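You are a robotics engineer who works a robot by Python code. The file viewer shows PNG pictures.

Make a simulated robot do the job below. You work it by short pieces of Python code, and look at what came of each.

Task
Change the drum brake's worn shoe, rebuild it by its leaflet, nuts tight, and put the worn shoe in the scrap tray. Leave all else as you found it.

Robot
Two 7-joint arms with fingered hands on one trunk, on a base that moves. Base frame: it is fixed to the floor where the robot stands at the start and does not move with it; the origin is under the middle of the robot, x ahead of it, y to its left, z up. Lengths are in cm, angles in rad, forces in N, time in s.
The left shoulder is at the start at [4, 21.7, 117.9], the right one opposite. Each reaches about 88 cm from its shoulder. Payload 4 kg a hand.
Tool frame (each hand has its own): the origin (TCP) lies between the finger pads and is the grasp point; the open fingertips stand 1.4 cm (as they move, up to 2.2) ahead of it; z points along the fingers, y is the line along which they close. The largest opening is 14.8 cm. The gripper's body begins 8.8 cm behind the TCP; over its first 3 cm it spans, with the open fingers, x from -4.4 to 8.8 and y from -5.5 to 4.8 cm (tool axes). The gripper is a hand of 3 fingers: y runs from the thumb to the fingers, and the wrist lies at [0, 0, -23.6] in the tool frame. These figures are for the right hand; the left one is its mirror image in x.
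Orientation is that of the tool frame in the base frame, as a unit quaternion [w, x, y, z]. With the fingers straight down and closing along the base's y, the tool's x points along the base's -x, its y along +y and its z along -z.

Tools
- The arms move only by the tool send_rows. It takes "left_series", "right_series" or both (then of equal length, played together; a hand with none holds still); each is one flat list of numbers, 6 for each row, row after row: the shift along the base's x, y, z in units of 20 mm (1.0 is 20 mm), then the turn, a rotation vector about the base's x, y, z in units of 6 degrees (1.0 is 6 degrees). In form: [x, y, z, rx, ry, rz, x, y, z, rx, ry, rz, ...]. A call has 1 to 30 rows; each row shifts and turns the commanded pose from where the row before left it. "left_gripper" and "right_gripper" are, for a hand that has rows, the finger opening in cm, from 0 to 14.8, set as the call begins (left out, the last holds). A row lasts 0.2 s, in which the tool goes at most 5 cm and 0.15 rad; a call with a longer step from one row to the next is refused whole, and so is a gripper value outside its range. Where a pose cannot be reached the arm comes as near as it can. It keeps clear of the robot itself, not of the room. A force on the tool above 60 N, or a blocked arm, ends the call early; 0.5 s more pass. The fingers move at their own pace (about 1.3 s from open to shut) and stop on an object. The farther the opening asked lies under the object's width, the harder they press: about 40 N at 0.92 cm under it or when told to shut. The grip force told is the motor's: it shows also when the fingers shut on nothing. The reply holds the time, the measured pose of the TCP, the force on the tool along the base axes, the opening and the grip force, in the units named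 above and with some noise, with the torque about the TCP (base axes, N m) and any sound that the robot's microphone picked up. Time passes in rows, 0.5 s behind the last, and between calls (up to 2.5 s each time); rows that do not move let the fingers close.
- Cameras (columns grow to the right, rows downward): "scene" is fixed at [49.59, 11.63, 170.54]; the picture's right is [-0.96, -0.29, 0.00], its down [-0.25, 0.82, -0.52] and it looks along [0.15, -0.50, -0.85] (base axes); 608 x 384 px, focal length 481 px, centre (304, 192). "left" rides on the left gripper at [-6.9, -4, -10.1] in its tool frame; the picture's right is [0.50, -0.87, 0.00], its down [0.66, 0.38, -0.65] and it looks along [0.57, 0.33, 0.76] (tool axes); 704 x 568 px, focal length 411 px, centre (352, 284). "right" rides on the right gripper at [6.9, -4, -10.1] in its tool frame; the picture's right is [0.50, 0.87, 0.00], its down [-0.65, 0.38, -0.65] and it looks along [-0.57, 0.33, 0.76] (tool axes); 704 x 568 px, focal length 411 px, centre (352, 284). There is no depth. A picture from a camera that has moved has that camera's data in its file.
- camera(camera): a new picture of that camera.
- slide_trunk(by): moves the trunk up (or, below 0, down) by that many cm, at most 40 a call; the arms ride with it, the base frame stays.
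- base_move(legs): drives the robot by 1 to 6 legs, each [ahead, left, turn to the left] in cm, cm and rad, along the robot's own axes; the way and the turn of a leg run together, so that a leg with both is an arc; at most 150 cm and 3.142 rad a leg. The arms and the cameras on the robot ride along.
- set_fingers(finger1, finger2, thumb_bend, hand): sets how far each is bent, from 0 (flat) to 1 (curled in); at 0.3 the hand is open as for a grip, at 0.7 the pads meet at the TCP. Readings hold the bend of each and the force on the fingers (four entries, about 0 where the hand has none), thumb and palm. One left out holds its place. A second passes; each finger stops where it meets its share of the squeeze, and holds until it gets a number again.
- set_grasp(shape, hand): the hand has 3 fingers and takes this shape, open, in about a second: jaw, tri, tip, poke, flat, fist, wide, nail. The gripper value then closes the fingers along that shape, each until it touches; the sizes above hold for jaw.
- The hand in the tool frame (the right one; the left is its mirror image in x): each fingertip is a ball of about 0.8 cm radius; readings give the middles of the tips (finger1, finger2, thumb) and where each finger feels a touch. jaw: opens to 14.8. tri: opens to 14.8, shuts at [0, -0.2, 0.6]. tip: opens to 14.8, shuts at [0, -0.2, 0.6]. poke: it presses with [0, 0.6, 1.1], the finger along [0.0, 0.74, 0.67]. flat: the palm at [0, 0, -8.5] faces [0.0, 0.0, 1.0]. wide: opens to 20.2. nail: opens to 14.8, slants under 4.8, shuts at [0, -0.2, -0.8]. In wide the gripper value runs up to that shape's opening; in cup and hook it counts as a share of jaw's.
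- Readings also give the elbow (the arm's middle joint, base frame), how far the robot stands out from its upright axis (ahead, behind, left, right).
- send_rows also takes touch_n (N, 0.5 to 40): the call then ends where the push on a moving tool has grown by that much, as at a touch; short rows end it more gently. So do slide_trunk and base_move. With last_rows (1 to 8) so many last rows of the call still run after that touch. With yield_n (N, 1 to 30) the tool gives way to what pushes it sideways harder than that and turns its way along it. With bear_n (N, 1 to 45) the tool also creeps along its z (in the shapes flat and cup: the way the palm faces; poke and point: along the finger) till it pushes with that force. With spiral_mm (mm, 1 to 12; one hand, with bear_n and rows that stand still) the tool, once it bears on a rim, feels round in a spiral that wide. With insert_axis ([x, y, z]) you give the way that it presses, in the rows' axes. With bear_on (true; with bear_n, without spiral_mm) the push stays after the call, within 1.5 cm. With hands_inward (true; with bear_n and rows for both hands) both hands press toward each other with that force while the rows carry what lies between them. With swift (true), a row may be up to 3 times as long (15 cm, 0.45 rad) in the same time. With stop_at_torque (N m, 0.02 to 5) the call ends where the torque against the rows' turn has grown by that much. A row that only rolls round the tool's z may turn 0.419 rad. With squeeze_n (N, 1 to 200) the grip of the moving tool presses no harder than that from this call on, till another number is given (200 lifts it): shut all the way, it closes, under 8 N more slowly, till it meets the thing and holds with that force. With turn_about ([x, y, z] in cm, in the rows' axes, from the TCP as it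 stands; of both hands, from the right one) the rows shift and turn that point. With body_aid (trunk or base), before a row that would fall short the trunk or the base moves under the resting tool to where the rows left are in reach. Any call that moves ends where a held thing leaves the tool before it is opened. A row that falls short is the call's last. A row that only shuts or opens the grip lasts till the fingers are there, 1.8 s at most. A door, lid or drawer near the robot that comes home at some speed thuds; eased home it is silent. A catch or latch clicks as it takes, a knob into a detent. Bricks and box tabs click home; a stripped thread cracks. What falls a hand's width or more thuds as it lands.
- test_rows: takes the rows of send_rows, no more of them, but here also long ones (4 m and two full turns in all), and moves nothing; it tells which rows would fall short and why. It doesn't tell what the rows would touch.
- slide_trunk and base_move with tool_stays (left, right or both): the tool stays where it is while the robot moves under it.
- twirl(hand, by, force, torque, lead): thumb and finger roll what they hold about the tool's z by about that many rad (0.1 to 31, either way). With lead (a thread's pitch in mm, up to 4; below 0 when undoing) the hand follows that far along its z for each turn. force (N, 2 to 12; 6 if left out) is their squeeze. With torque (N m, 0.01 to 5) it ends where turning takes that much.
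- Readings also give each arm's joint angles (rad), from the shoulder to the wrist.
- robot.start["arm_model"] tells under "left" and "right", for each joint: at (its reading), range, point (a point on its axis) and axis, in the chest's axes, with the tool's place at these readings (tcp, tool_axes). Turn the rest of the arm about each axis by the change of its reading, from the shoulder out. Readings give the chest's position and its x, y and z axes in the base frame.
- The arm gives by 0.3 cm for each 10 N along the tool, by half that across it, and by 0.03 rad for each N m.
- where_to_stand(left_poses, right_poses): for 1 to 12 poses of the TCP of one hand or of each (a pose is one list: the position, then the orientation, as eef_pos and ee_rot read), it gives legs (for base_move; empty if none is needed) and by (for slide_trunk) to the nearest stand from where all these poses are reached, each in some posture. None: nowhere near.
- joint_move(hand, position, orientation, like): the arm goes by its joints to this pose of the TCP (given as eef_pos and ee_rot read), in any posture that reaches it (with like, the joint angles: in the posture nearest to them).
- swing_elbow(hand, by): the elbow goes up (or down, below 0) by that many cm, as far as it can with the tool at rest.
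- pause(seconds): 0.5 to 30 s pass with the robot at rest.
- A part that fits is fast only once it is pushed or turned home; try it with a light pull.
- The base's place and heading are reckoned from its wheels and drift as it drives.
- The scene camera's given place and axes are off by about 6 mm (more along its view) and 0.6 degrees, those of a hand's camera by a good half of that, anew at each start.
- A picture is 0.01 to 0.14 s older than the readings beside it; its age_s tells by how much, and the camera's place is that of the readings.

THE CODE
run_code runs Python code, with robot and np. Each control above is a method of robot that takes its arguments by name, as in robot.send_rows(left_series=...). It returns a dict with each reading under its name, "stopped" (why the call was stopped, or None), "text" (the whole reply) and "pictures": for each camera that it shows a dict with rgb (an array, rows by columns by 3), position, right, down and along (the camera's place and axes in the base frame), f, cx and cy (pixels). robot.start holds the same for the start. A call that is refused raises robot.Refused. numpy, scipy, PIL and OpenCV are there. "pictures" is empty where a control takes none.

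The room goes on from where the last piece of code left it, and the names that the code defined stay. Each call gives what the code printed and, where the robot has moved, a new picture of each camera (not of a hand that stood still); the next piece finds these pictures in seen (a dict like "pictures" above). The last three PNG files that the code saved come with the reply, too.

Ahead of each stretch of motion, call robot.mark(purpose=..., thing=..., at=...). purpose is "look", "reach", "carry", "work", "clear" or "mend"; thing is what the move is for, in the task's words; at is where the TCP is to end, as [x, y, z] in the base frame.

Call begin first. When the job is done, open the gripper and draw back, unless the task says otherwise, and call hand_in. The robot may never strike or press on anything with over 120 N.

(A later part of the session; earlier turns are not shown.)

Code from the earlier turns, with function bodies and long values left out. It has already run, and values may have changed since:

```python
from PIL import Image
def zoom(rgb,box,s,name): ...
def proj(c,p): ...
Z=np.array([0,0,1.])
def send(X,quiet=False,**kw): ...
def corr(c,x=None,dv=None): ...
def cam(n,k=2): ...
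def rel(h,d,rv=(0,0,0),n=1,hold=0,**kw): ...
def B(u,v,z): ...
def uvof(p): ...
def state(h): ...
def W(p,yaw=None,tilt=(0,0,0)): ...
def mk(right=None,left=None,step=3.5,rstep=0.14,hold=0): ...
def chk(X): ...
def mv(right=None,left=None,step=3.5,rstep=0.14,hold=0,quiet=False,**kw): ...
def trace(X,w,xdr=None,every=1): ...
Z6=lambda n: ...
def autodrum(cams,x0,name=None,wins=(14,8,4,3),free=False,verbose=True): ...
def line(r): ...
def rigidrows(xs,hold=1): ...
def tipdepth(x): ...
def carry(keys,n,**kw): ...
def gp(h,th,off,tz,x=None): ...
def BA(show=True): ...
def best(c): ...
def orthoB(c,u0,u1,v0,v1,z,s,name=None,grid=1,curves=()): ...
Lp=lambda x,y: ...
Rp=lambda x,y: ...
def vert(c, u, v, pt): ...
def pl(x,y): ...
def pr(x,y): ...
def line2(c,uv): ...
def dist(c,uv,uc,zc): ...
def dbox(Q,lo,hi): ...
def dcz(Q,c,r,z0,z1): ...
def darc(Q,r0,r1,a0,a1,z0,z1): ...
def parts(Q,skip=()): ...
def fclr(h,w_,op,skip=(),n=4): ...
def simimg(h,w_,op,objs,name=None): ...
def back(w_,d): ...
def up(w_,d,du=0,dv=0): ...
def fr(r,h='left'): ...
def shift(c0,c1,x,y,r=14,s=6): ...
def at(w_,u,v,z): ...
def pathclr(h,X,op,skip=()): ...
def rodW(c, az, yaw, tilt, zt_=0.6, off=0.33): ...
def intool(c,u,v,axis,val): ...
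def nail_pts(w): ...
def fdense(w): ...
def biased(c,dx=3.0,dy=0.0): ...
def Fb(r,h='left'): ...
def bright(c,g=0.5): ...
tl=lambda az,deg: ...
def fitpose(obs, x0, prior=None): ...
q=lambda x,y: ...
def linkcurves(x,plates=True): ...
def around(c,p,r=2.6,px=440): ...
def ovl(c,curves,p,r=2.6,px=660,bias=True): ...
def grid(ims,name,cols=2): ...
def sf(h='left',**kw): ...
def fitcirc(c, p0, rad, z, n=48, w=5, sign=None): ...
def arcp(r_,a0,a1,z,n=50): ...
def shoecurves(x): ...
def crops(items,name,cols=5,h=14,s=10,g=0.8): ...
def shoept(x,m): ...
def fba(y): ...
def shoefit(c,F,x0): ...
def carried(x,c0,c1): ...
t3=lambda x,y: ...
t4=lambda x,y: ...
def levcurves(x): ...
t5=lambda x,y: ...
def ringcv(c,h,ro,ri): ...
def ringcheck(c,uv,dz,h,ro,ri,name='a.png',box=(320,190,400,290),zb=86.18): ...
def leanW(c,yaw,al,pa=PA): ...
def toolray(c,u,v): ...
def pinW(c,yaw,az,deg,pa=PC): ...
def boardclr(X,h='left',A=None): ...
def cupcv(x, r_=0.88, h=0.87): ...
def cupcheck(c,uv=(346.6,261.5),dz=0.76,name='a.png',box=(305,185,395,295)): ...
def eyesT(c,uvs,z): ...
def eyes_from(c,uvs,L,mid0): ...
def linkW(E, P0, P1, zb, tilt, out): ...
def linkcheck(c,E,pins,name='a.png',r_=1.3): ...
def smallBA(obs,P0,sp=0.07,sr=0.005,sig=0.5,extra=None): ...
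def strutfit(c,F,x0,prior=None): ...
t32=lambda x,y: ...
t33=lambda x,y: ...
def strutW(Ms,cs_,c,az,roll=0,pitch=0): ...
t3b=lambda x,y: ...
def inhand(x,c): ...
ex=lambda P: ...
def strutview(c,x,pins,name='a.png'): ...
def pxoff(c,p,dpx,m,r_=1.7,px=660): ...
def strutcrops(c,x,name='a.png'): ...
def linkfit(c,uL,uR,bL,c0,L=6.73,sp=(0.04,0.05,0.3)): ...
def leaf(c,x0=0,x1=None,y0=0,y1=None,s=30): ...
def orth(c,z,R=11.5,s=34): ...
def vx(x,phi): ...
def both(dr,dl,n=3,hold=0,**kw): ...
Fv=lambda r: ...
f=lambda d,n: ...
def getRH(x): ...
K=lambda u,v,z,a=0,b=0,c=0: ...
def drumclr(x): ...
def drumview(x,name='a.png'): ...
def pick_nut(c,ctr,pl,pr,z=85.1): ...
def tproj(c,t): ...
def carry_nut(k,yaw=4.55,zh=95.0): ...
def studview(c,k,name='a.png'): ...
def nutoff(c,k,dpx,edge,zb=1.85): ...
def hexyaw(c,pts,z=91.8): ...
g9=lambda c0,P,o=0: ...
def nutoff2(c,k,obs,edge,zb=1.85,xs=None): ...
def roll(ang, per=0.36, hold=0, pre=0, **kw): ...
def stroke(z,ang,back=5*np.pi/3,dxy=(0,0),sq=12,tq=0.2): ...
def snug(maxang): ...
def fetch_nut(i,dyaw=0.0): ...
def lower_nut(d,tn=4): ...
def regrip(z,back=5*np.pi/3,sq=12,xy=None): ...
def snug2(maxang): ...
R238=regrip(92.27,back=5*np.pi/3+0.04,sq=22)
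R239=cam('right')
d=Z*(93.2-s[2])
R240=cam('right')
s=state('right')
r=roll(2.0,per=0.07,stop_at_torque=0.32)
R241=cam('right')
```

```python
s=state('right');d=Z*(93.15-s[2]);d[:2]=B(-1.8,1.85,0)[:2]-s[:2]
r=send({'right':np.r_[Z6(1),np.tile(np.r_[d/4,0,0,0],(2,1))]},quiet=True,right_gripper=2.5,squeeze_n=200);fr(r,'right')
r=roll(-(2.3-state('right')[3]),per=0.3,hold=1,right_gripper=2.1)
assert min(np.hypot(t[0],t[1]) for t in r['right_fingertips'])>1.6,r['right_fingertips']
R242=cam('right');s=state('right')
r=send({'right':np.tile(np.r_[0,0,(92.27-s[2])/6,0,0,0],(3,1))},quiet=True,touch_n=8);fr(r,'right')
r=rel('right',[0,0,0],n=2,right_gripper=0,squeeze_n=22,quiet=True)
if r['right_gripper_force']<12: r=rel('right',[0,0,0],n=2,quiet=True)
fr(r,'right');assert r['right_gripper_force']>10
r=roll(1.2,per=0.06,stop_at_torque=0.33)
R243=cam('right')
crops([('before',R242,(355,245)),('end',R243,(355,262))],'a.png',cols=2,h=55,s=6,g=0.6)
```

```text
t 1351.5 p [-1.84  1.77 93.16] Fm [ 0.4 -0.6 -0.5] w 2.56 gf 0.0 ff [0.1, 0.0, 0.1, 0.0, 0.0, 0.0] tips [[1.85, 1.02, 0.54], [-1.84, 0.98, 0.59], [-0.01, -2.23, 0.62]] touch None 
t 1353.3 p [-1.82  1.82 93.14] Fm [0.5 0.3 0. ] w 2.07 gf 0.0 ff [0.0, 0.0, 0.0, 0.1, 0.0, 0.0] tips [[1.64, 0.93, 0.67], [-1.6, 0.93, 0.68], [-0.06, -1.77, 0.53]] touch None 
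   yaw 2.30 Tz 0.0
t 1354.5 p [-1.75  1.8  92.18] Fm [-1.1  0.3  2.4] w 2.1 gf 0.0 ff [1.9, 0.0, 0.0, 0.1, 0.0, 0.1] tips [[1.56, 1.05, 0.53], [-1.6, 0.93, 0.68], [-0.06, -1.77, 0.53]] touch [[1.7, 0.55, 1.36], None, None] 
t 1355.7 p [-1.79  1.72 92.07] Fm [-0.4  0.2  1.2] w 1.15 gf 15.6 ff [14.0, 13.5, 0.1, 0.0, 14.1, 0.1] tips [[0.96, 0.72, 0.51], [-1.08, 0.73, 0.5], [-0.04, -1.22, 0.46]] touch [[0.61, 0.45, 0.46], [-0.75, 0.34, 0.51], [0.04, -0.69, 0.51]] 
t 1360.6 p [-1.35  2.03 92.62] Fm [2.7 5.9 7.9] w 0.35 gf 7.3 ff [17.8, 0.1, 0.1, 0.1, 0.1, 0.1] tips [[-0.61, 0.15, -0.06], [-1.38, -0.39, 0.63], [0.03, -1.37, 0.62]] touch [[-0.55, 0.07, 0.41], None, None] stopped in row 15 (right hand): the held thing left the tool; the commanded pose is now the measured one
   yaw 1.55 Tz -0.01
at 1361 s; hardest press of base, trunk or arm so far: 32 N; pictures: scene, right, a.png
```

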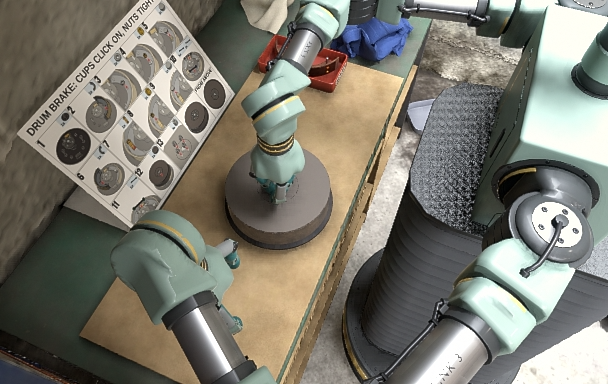

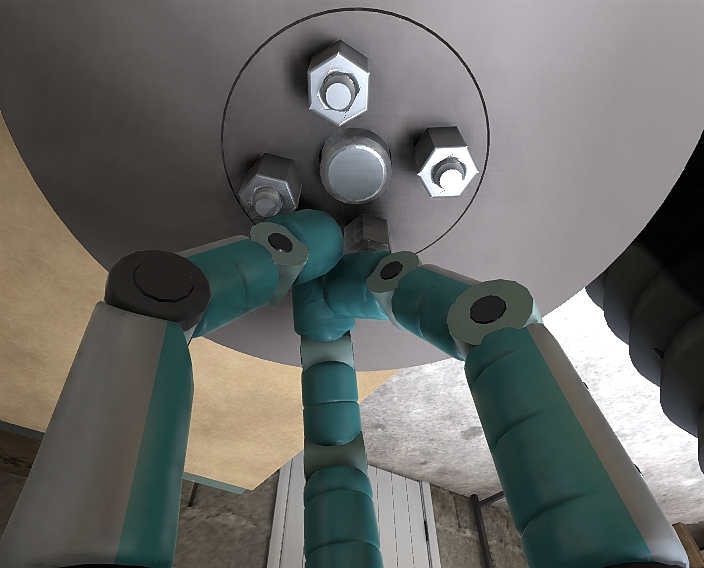

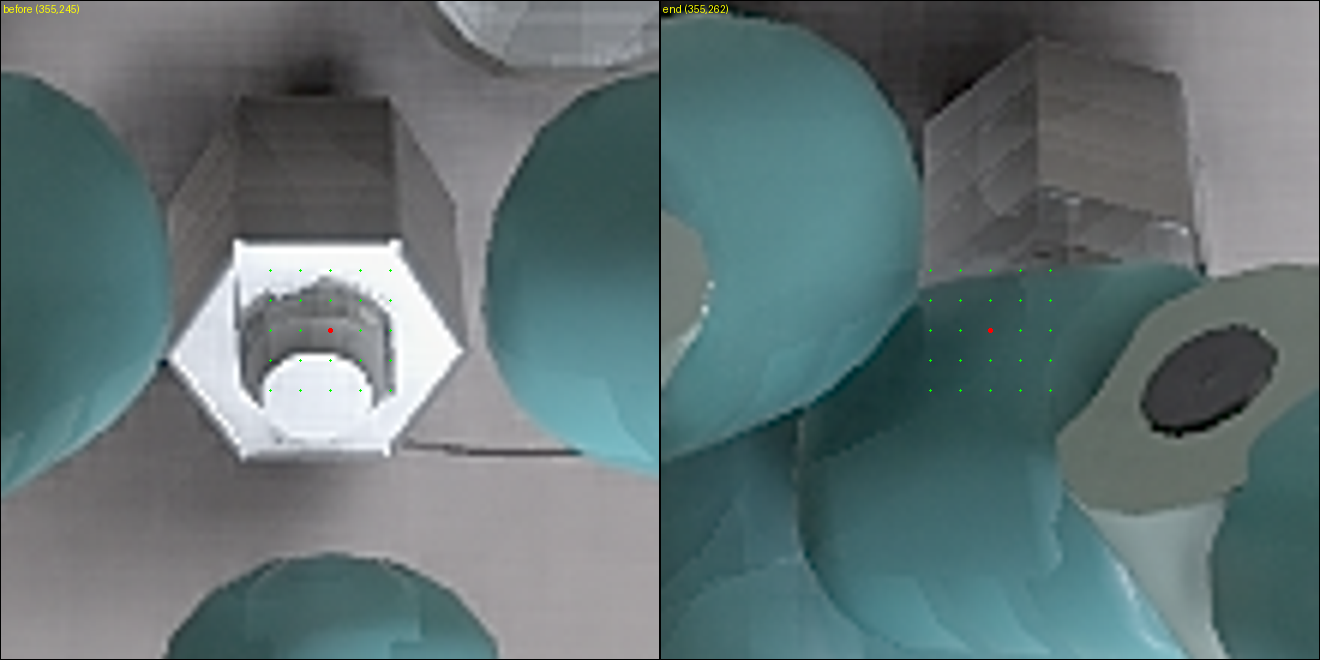

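```python
s=state('right');print(s,uvof(s[:3]))
fin=W(B(-8,-22,104),2.2)
robot.mark(purpose='clear',thing='drum nut',at=[float(a) for a in fin[:3]])
w=s.copy();w[2]=94.8;w[4:]=0
X=mk(right=[w],step=0.9)
r=send(X,quiet=True,right_gripper=2.6,squeeze_n=200);fr(r,'right')
w2=at(w,-2.2,-1.5,98.5);w2[3]=1.7
r=mv(right=[w2],step=2,hold=1,right_gripper=9,quiet=True);fr(r,'right')
R244=cam('right')
uv=proj(corr(R244),B(0,0,91));zoom(bright(R244,0.75)['rgb'],(int(uv[0])-110,int(uv[1])-110,int(uv[0])+110,int(uv[1])+110),4.5,'a.png')
```

```text
[ 67.38 -34.6   92.2    1.55  -0.01  -0.    -0.  ] [-1.42  1.69 92.2 ]
t 1361.9 p [-1.4   1.67 94.76] Fm [-0.2 -0.3 -0.1] w 2.52 gf 0.0 ff [0.1, 0.0, 0.0, 0.1, 0.0, 0.0] tips [[1.94, 1.09, 0.66], [-1.85, 1.05, 0.59], [-0.04, -2.11, 0.57]] touch None 
t 1363.2 p [-2.23 -1.45 98.53] Fm [-0.2 -0.3 -0.2] w 9.05 gf 0.1 ff [0.0, 0.0, 0.0, 0.0, 0.1, 0.0] tips [[4.65, 2.61, 0.64], [-4.51, 2.61, 0.52], [0.08, -5.32, 0.63]] touch None
at 1363 s; hardest press of base, trunk or arm so far: 32 N; pictures: scene, right, a.png
```

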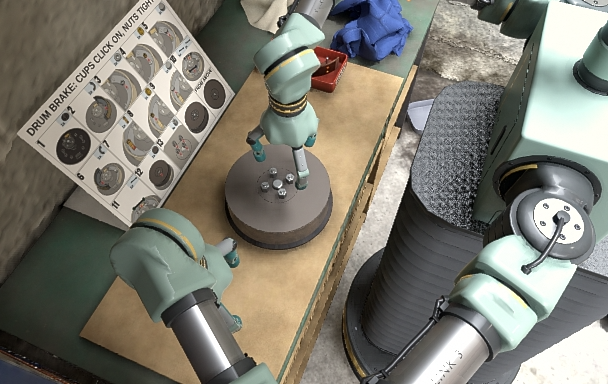

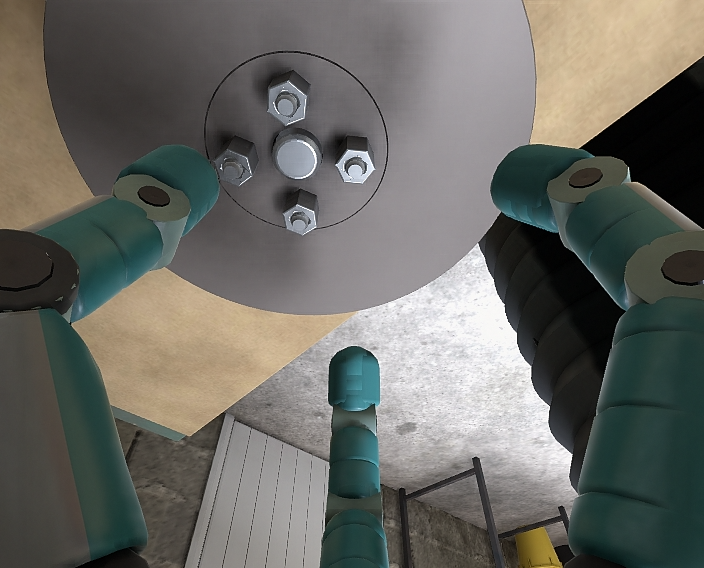

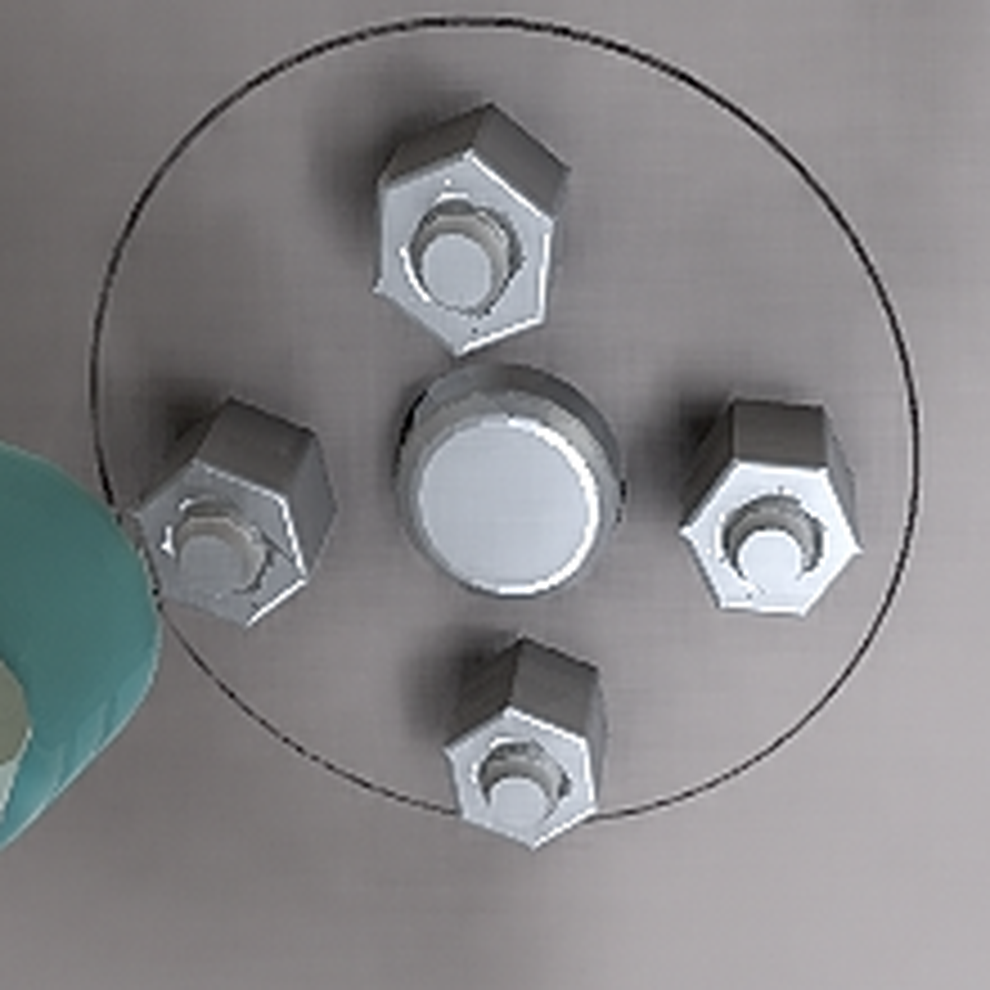

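```python
o=np.array([int(uv[0])-110,int(uv[1])-110])
HX={'FR':([(470,149),(556,217),(546,321),(458,356),(374,290),(380,184)],1.10),'FL':([(195,457),(285,496),(308,583),(247,627),(131,511)],0.262),
'NR':([(735,459),(828,464),(863,552),(806,617),(720,610),(680,530)],0.66),'NL':([(511,706),(585,738),(597,808),(534,850),(444,750)],1.253)}
for k,(P_,a0) in HX.items():
    a=hexyaw(R244,[o+np.array(p)/4.5 for p in P_]);print(k,'change since tightening %.2f rad'%((a-a0+np.pi/6)%(np.pi/3)-np.pi/6))
autodrum([corr(R244)],K(-0.05,0,90.25,0,0,-1.2));
```

```text
vertex az mod 60deg 1.003 r 0.86 res 0.02 [ 1.69 -1.87 91.8 ]
FR change since tightening -0.10 rad
vertex az mod 60deg 0.223 r 0.85 res 0.02 [ 1.78  1.81 91.8 ]
FL change since tightening -0.04 rad
vertex az mod 60deg 0.544 r 0.87 res 0.03 [-1.99 -1.77 91.8 ]
NR change since tightening -0.12 rad
vertex az mod 60deg 0.209 r 0.85 res 0.03 [-1.88  1.91 91.8 ]
NL change since tightening 0.00 rad
drum [-0.12  0.11 90.17] [-0.1 -0.   5.2] n [79 48 22 25] med 0.2 []
at 1363 s; hardest press of base, trunk or arm so far: 32 N; pictures: none, as the robot has not moved
```

```python
s=state('right');w1=at(s,-5,-9,102.5);w1[3]=1.85;fin=W(B(-10,-24,105),2.0)
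X=mk(right=[w1,fin],step=3,hold=1);trace(X,{'right':12},K(0,0,90.3));t=chk(X);assert t.startswith('every'),t
r=send(X,right_gripper=12)
Sf=cam('scene',4);S0=robot.start['pictures']['scene']
a,b=[np.array(Image.fromarray(np.asarray(c['rgb']).astype(np.uint8)).crop((0,0,460,384)).resize((920,768),Image.LANCZOS)) for c in (S0,Sf)]
grid([a,b],'a.png',2)
```

```text
right 12 rows; min clearance shelf,brake,tray,mat,drum [ 7.5  5.6 19.9 14.   6.9] at [6 0 9 0 0]
t=1365.8 stop=None
 right p=[56.46, -59.39, 105.27] yaw=1.998 z=[-0.006, 0.002, -1.0] F=[-0.1, 1.2, -0.5] T=[0.0, 0.0, 0.01] w=11.97 gf=0.1 ff=[0.1, 0.1, 0.0, 0.0, 0.1, 0.0]
  >> hardest press of base, trunk or arm so far: 32 N
  >> stops so far: 1, the hardest at 89 N
at 1366 s; hardest press of base, trunk or arm so far: 32 N; pictures: scene, right, a.png
```

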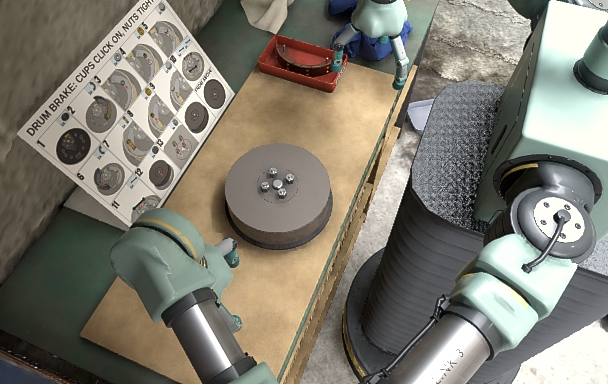

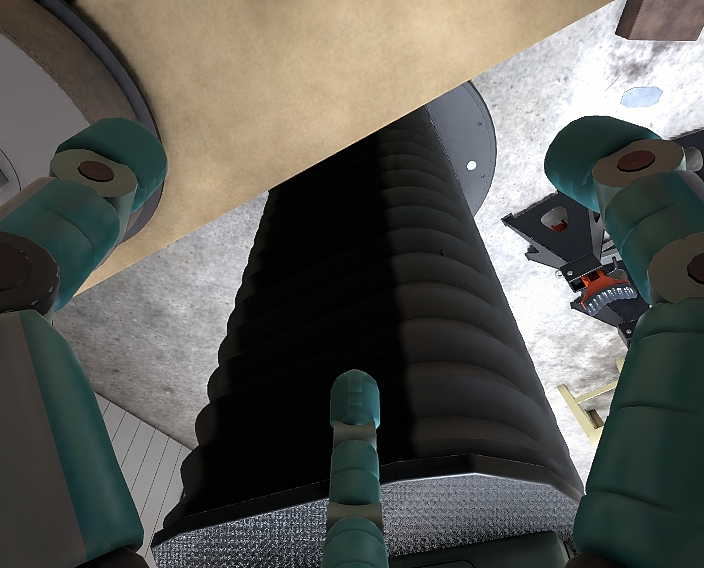

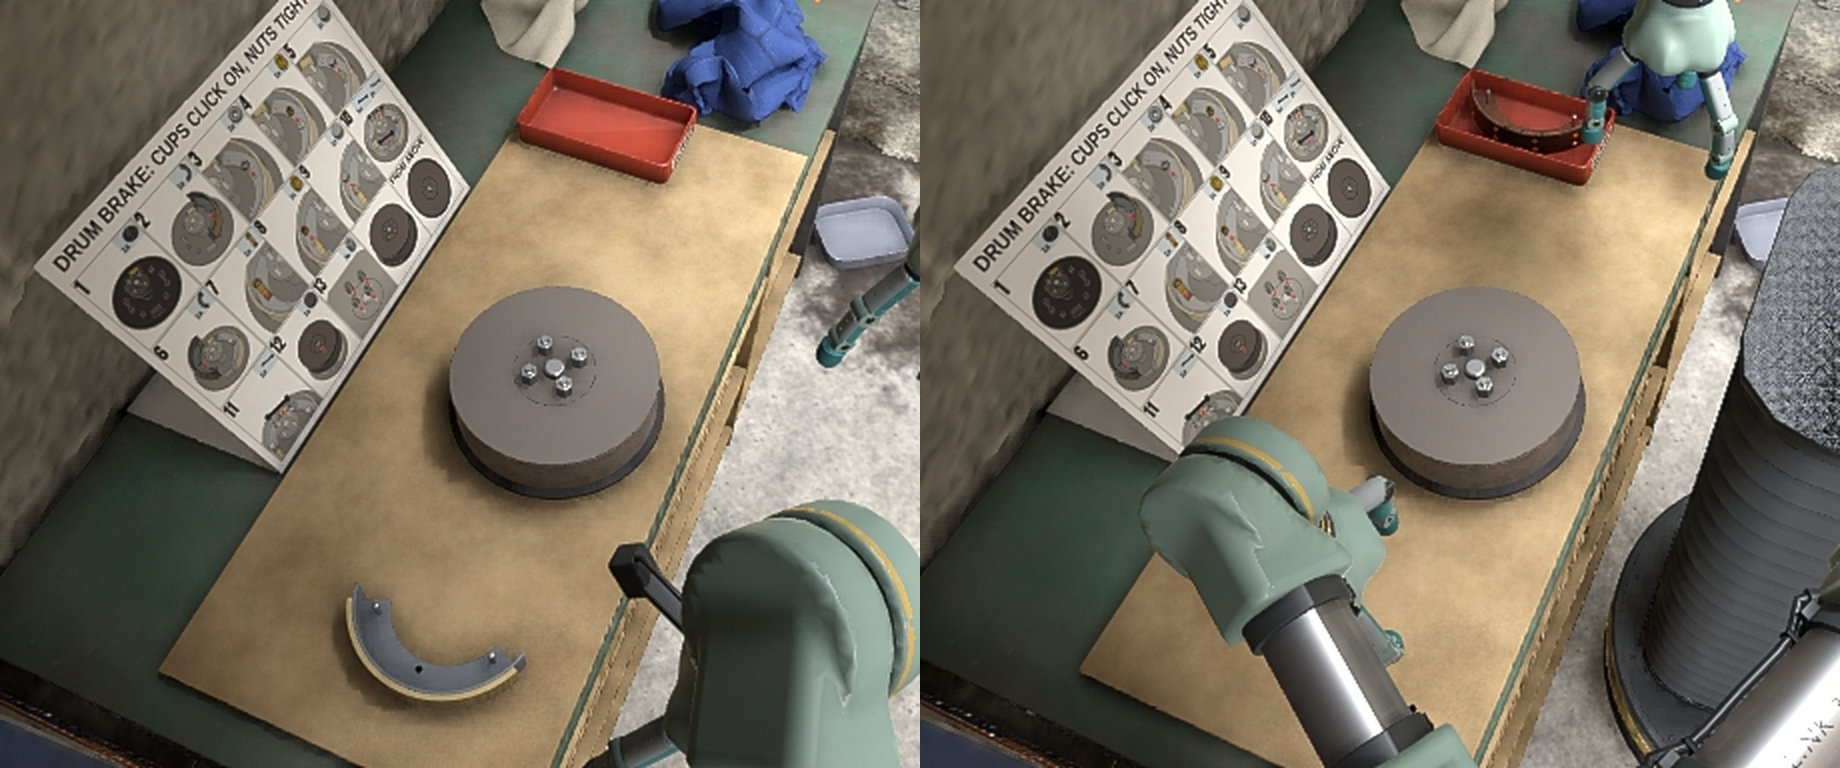

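Request:
hand_in()

```text
Handed in.
```

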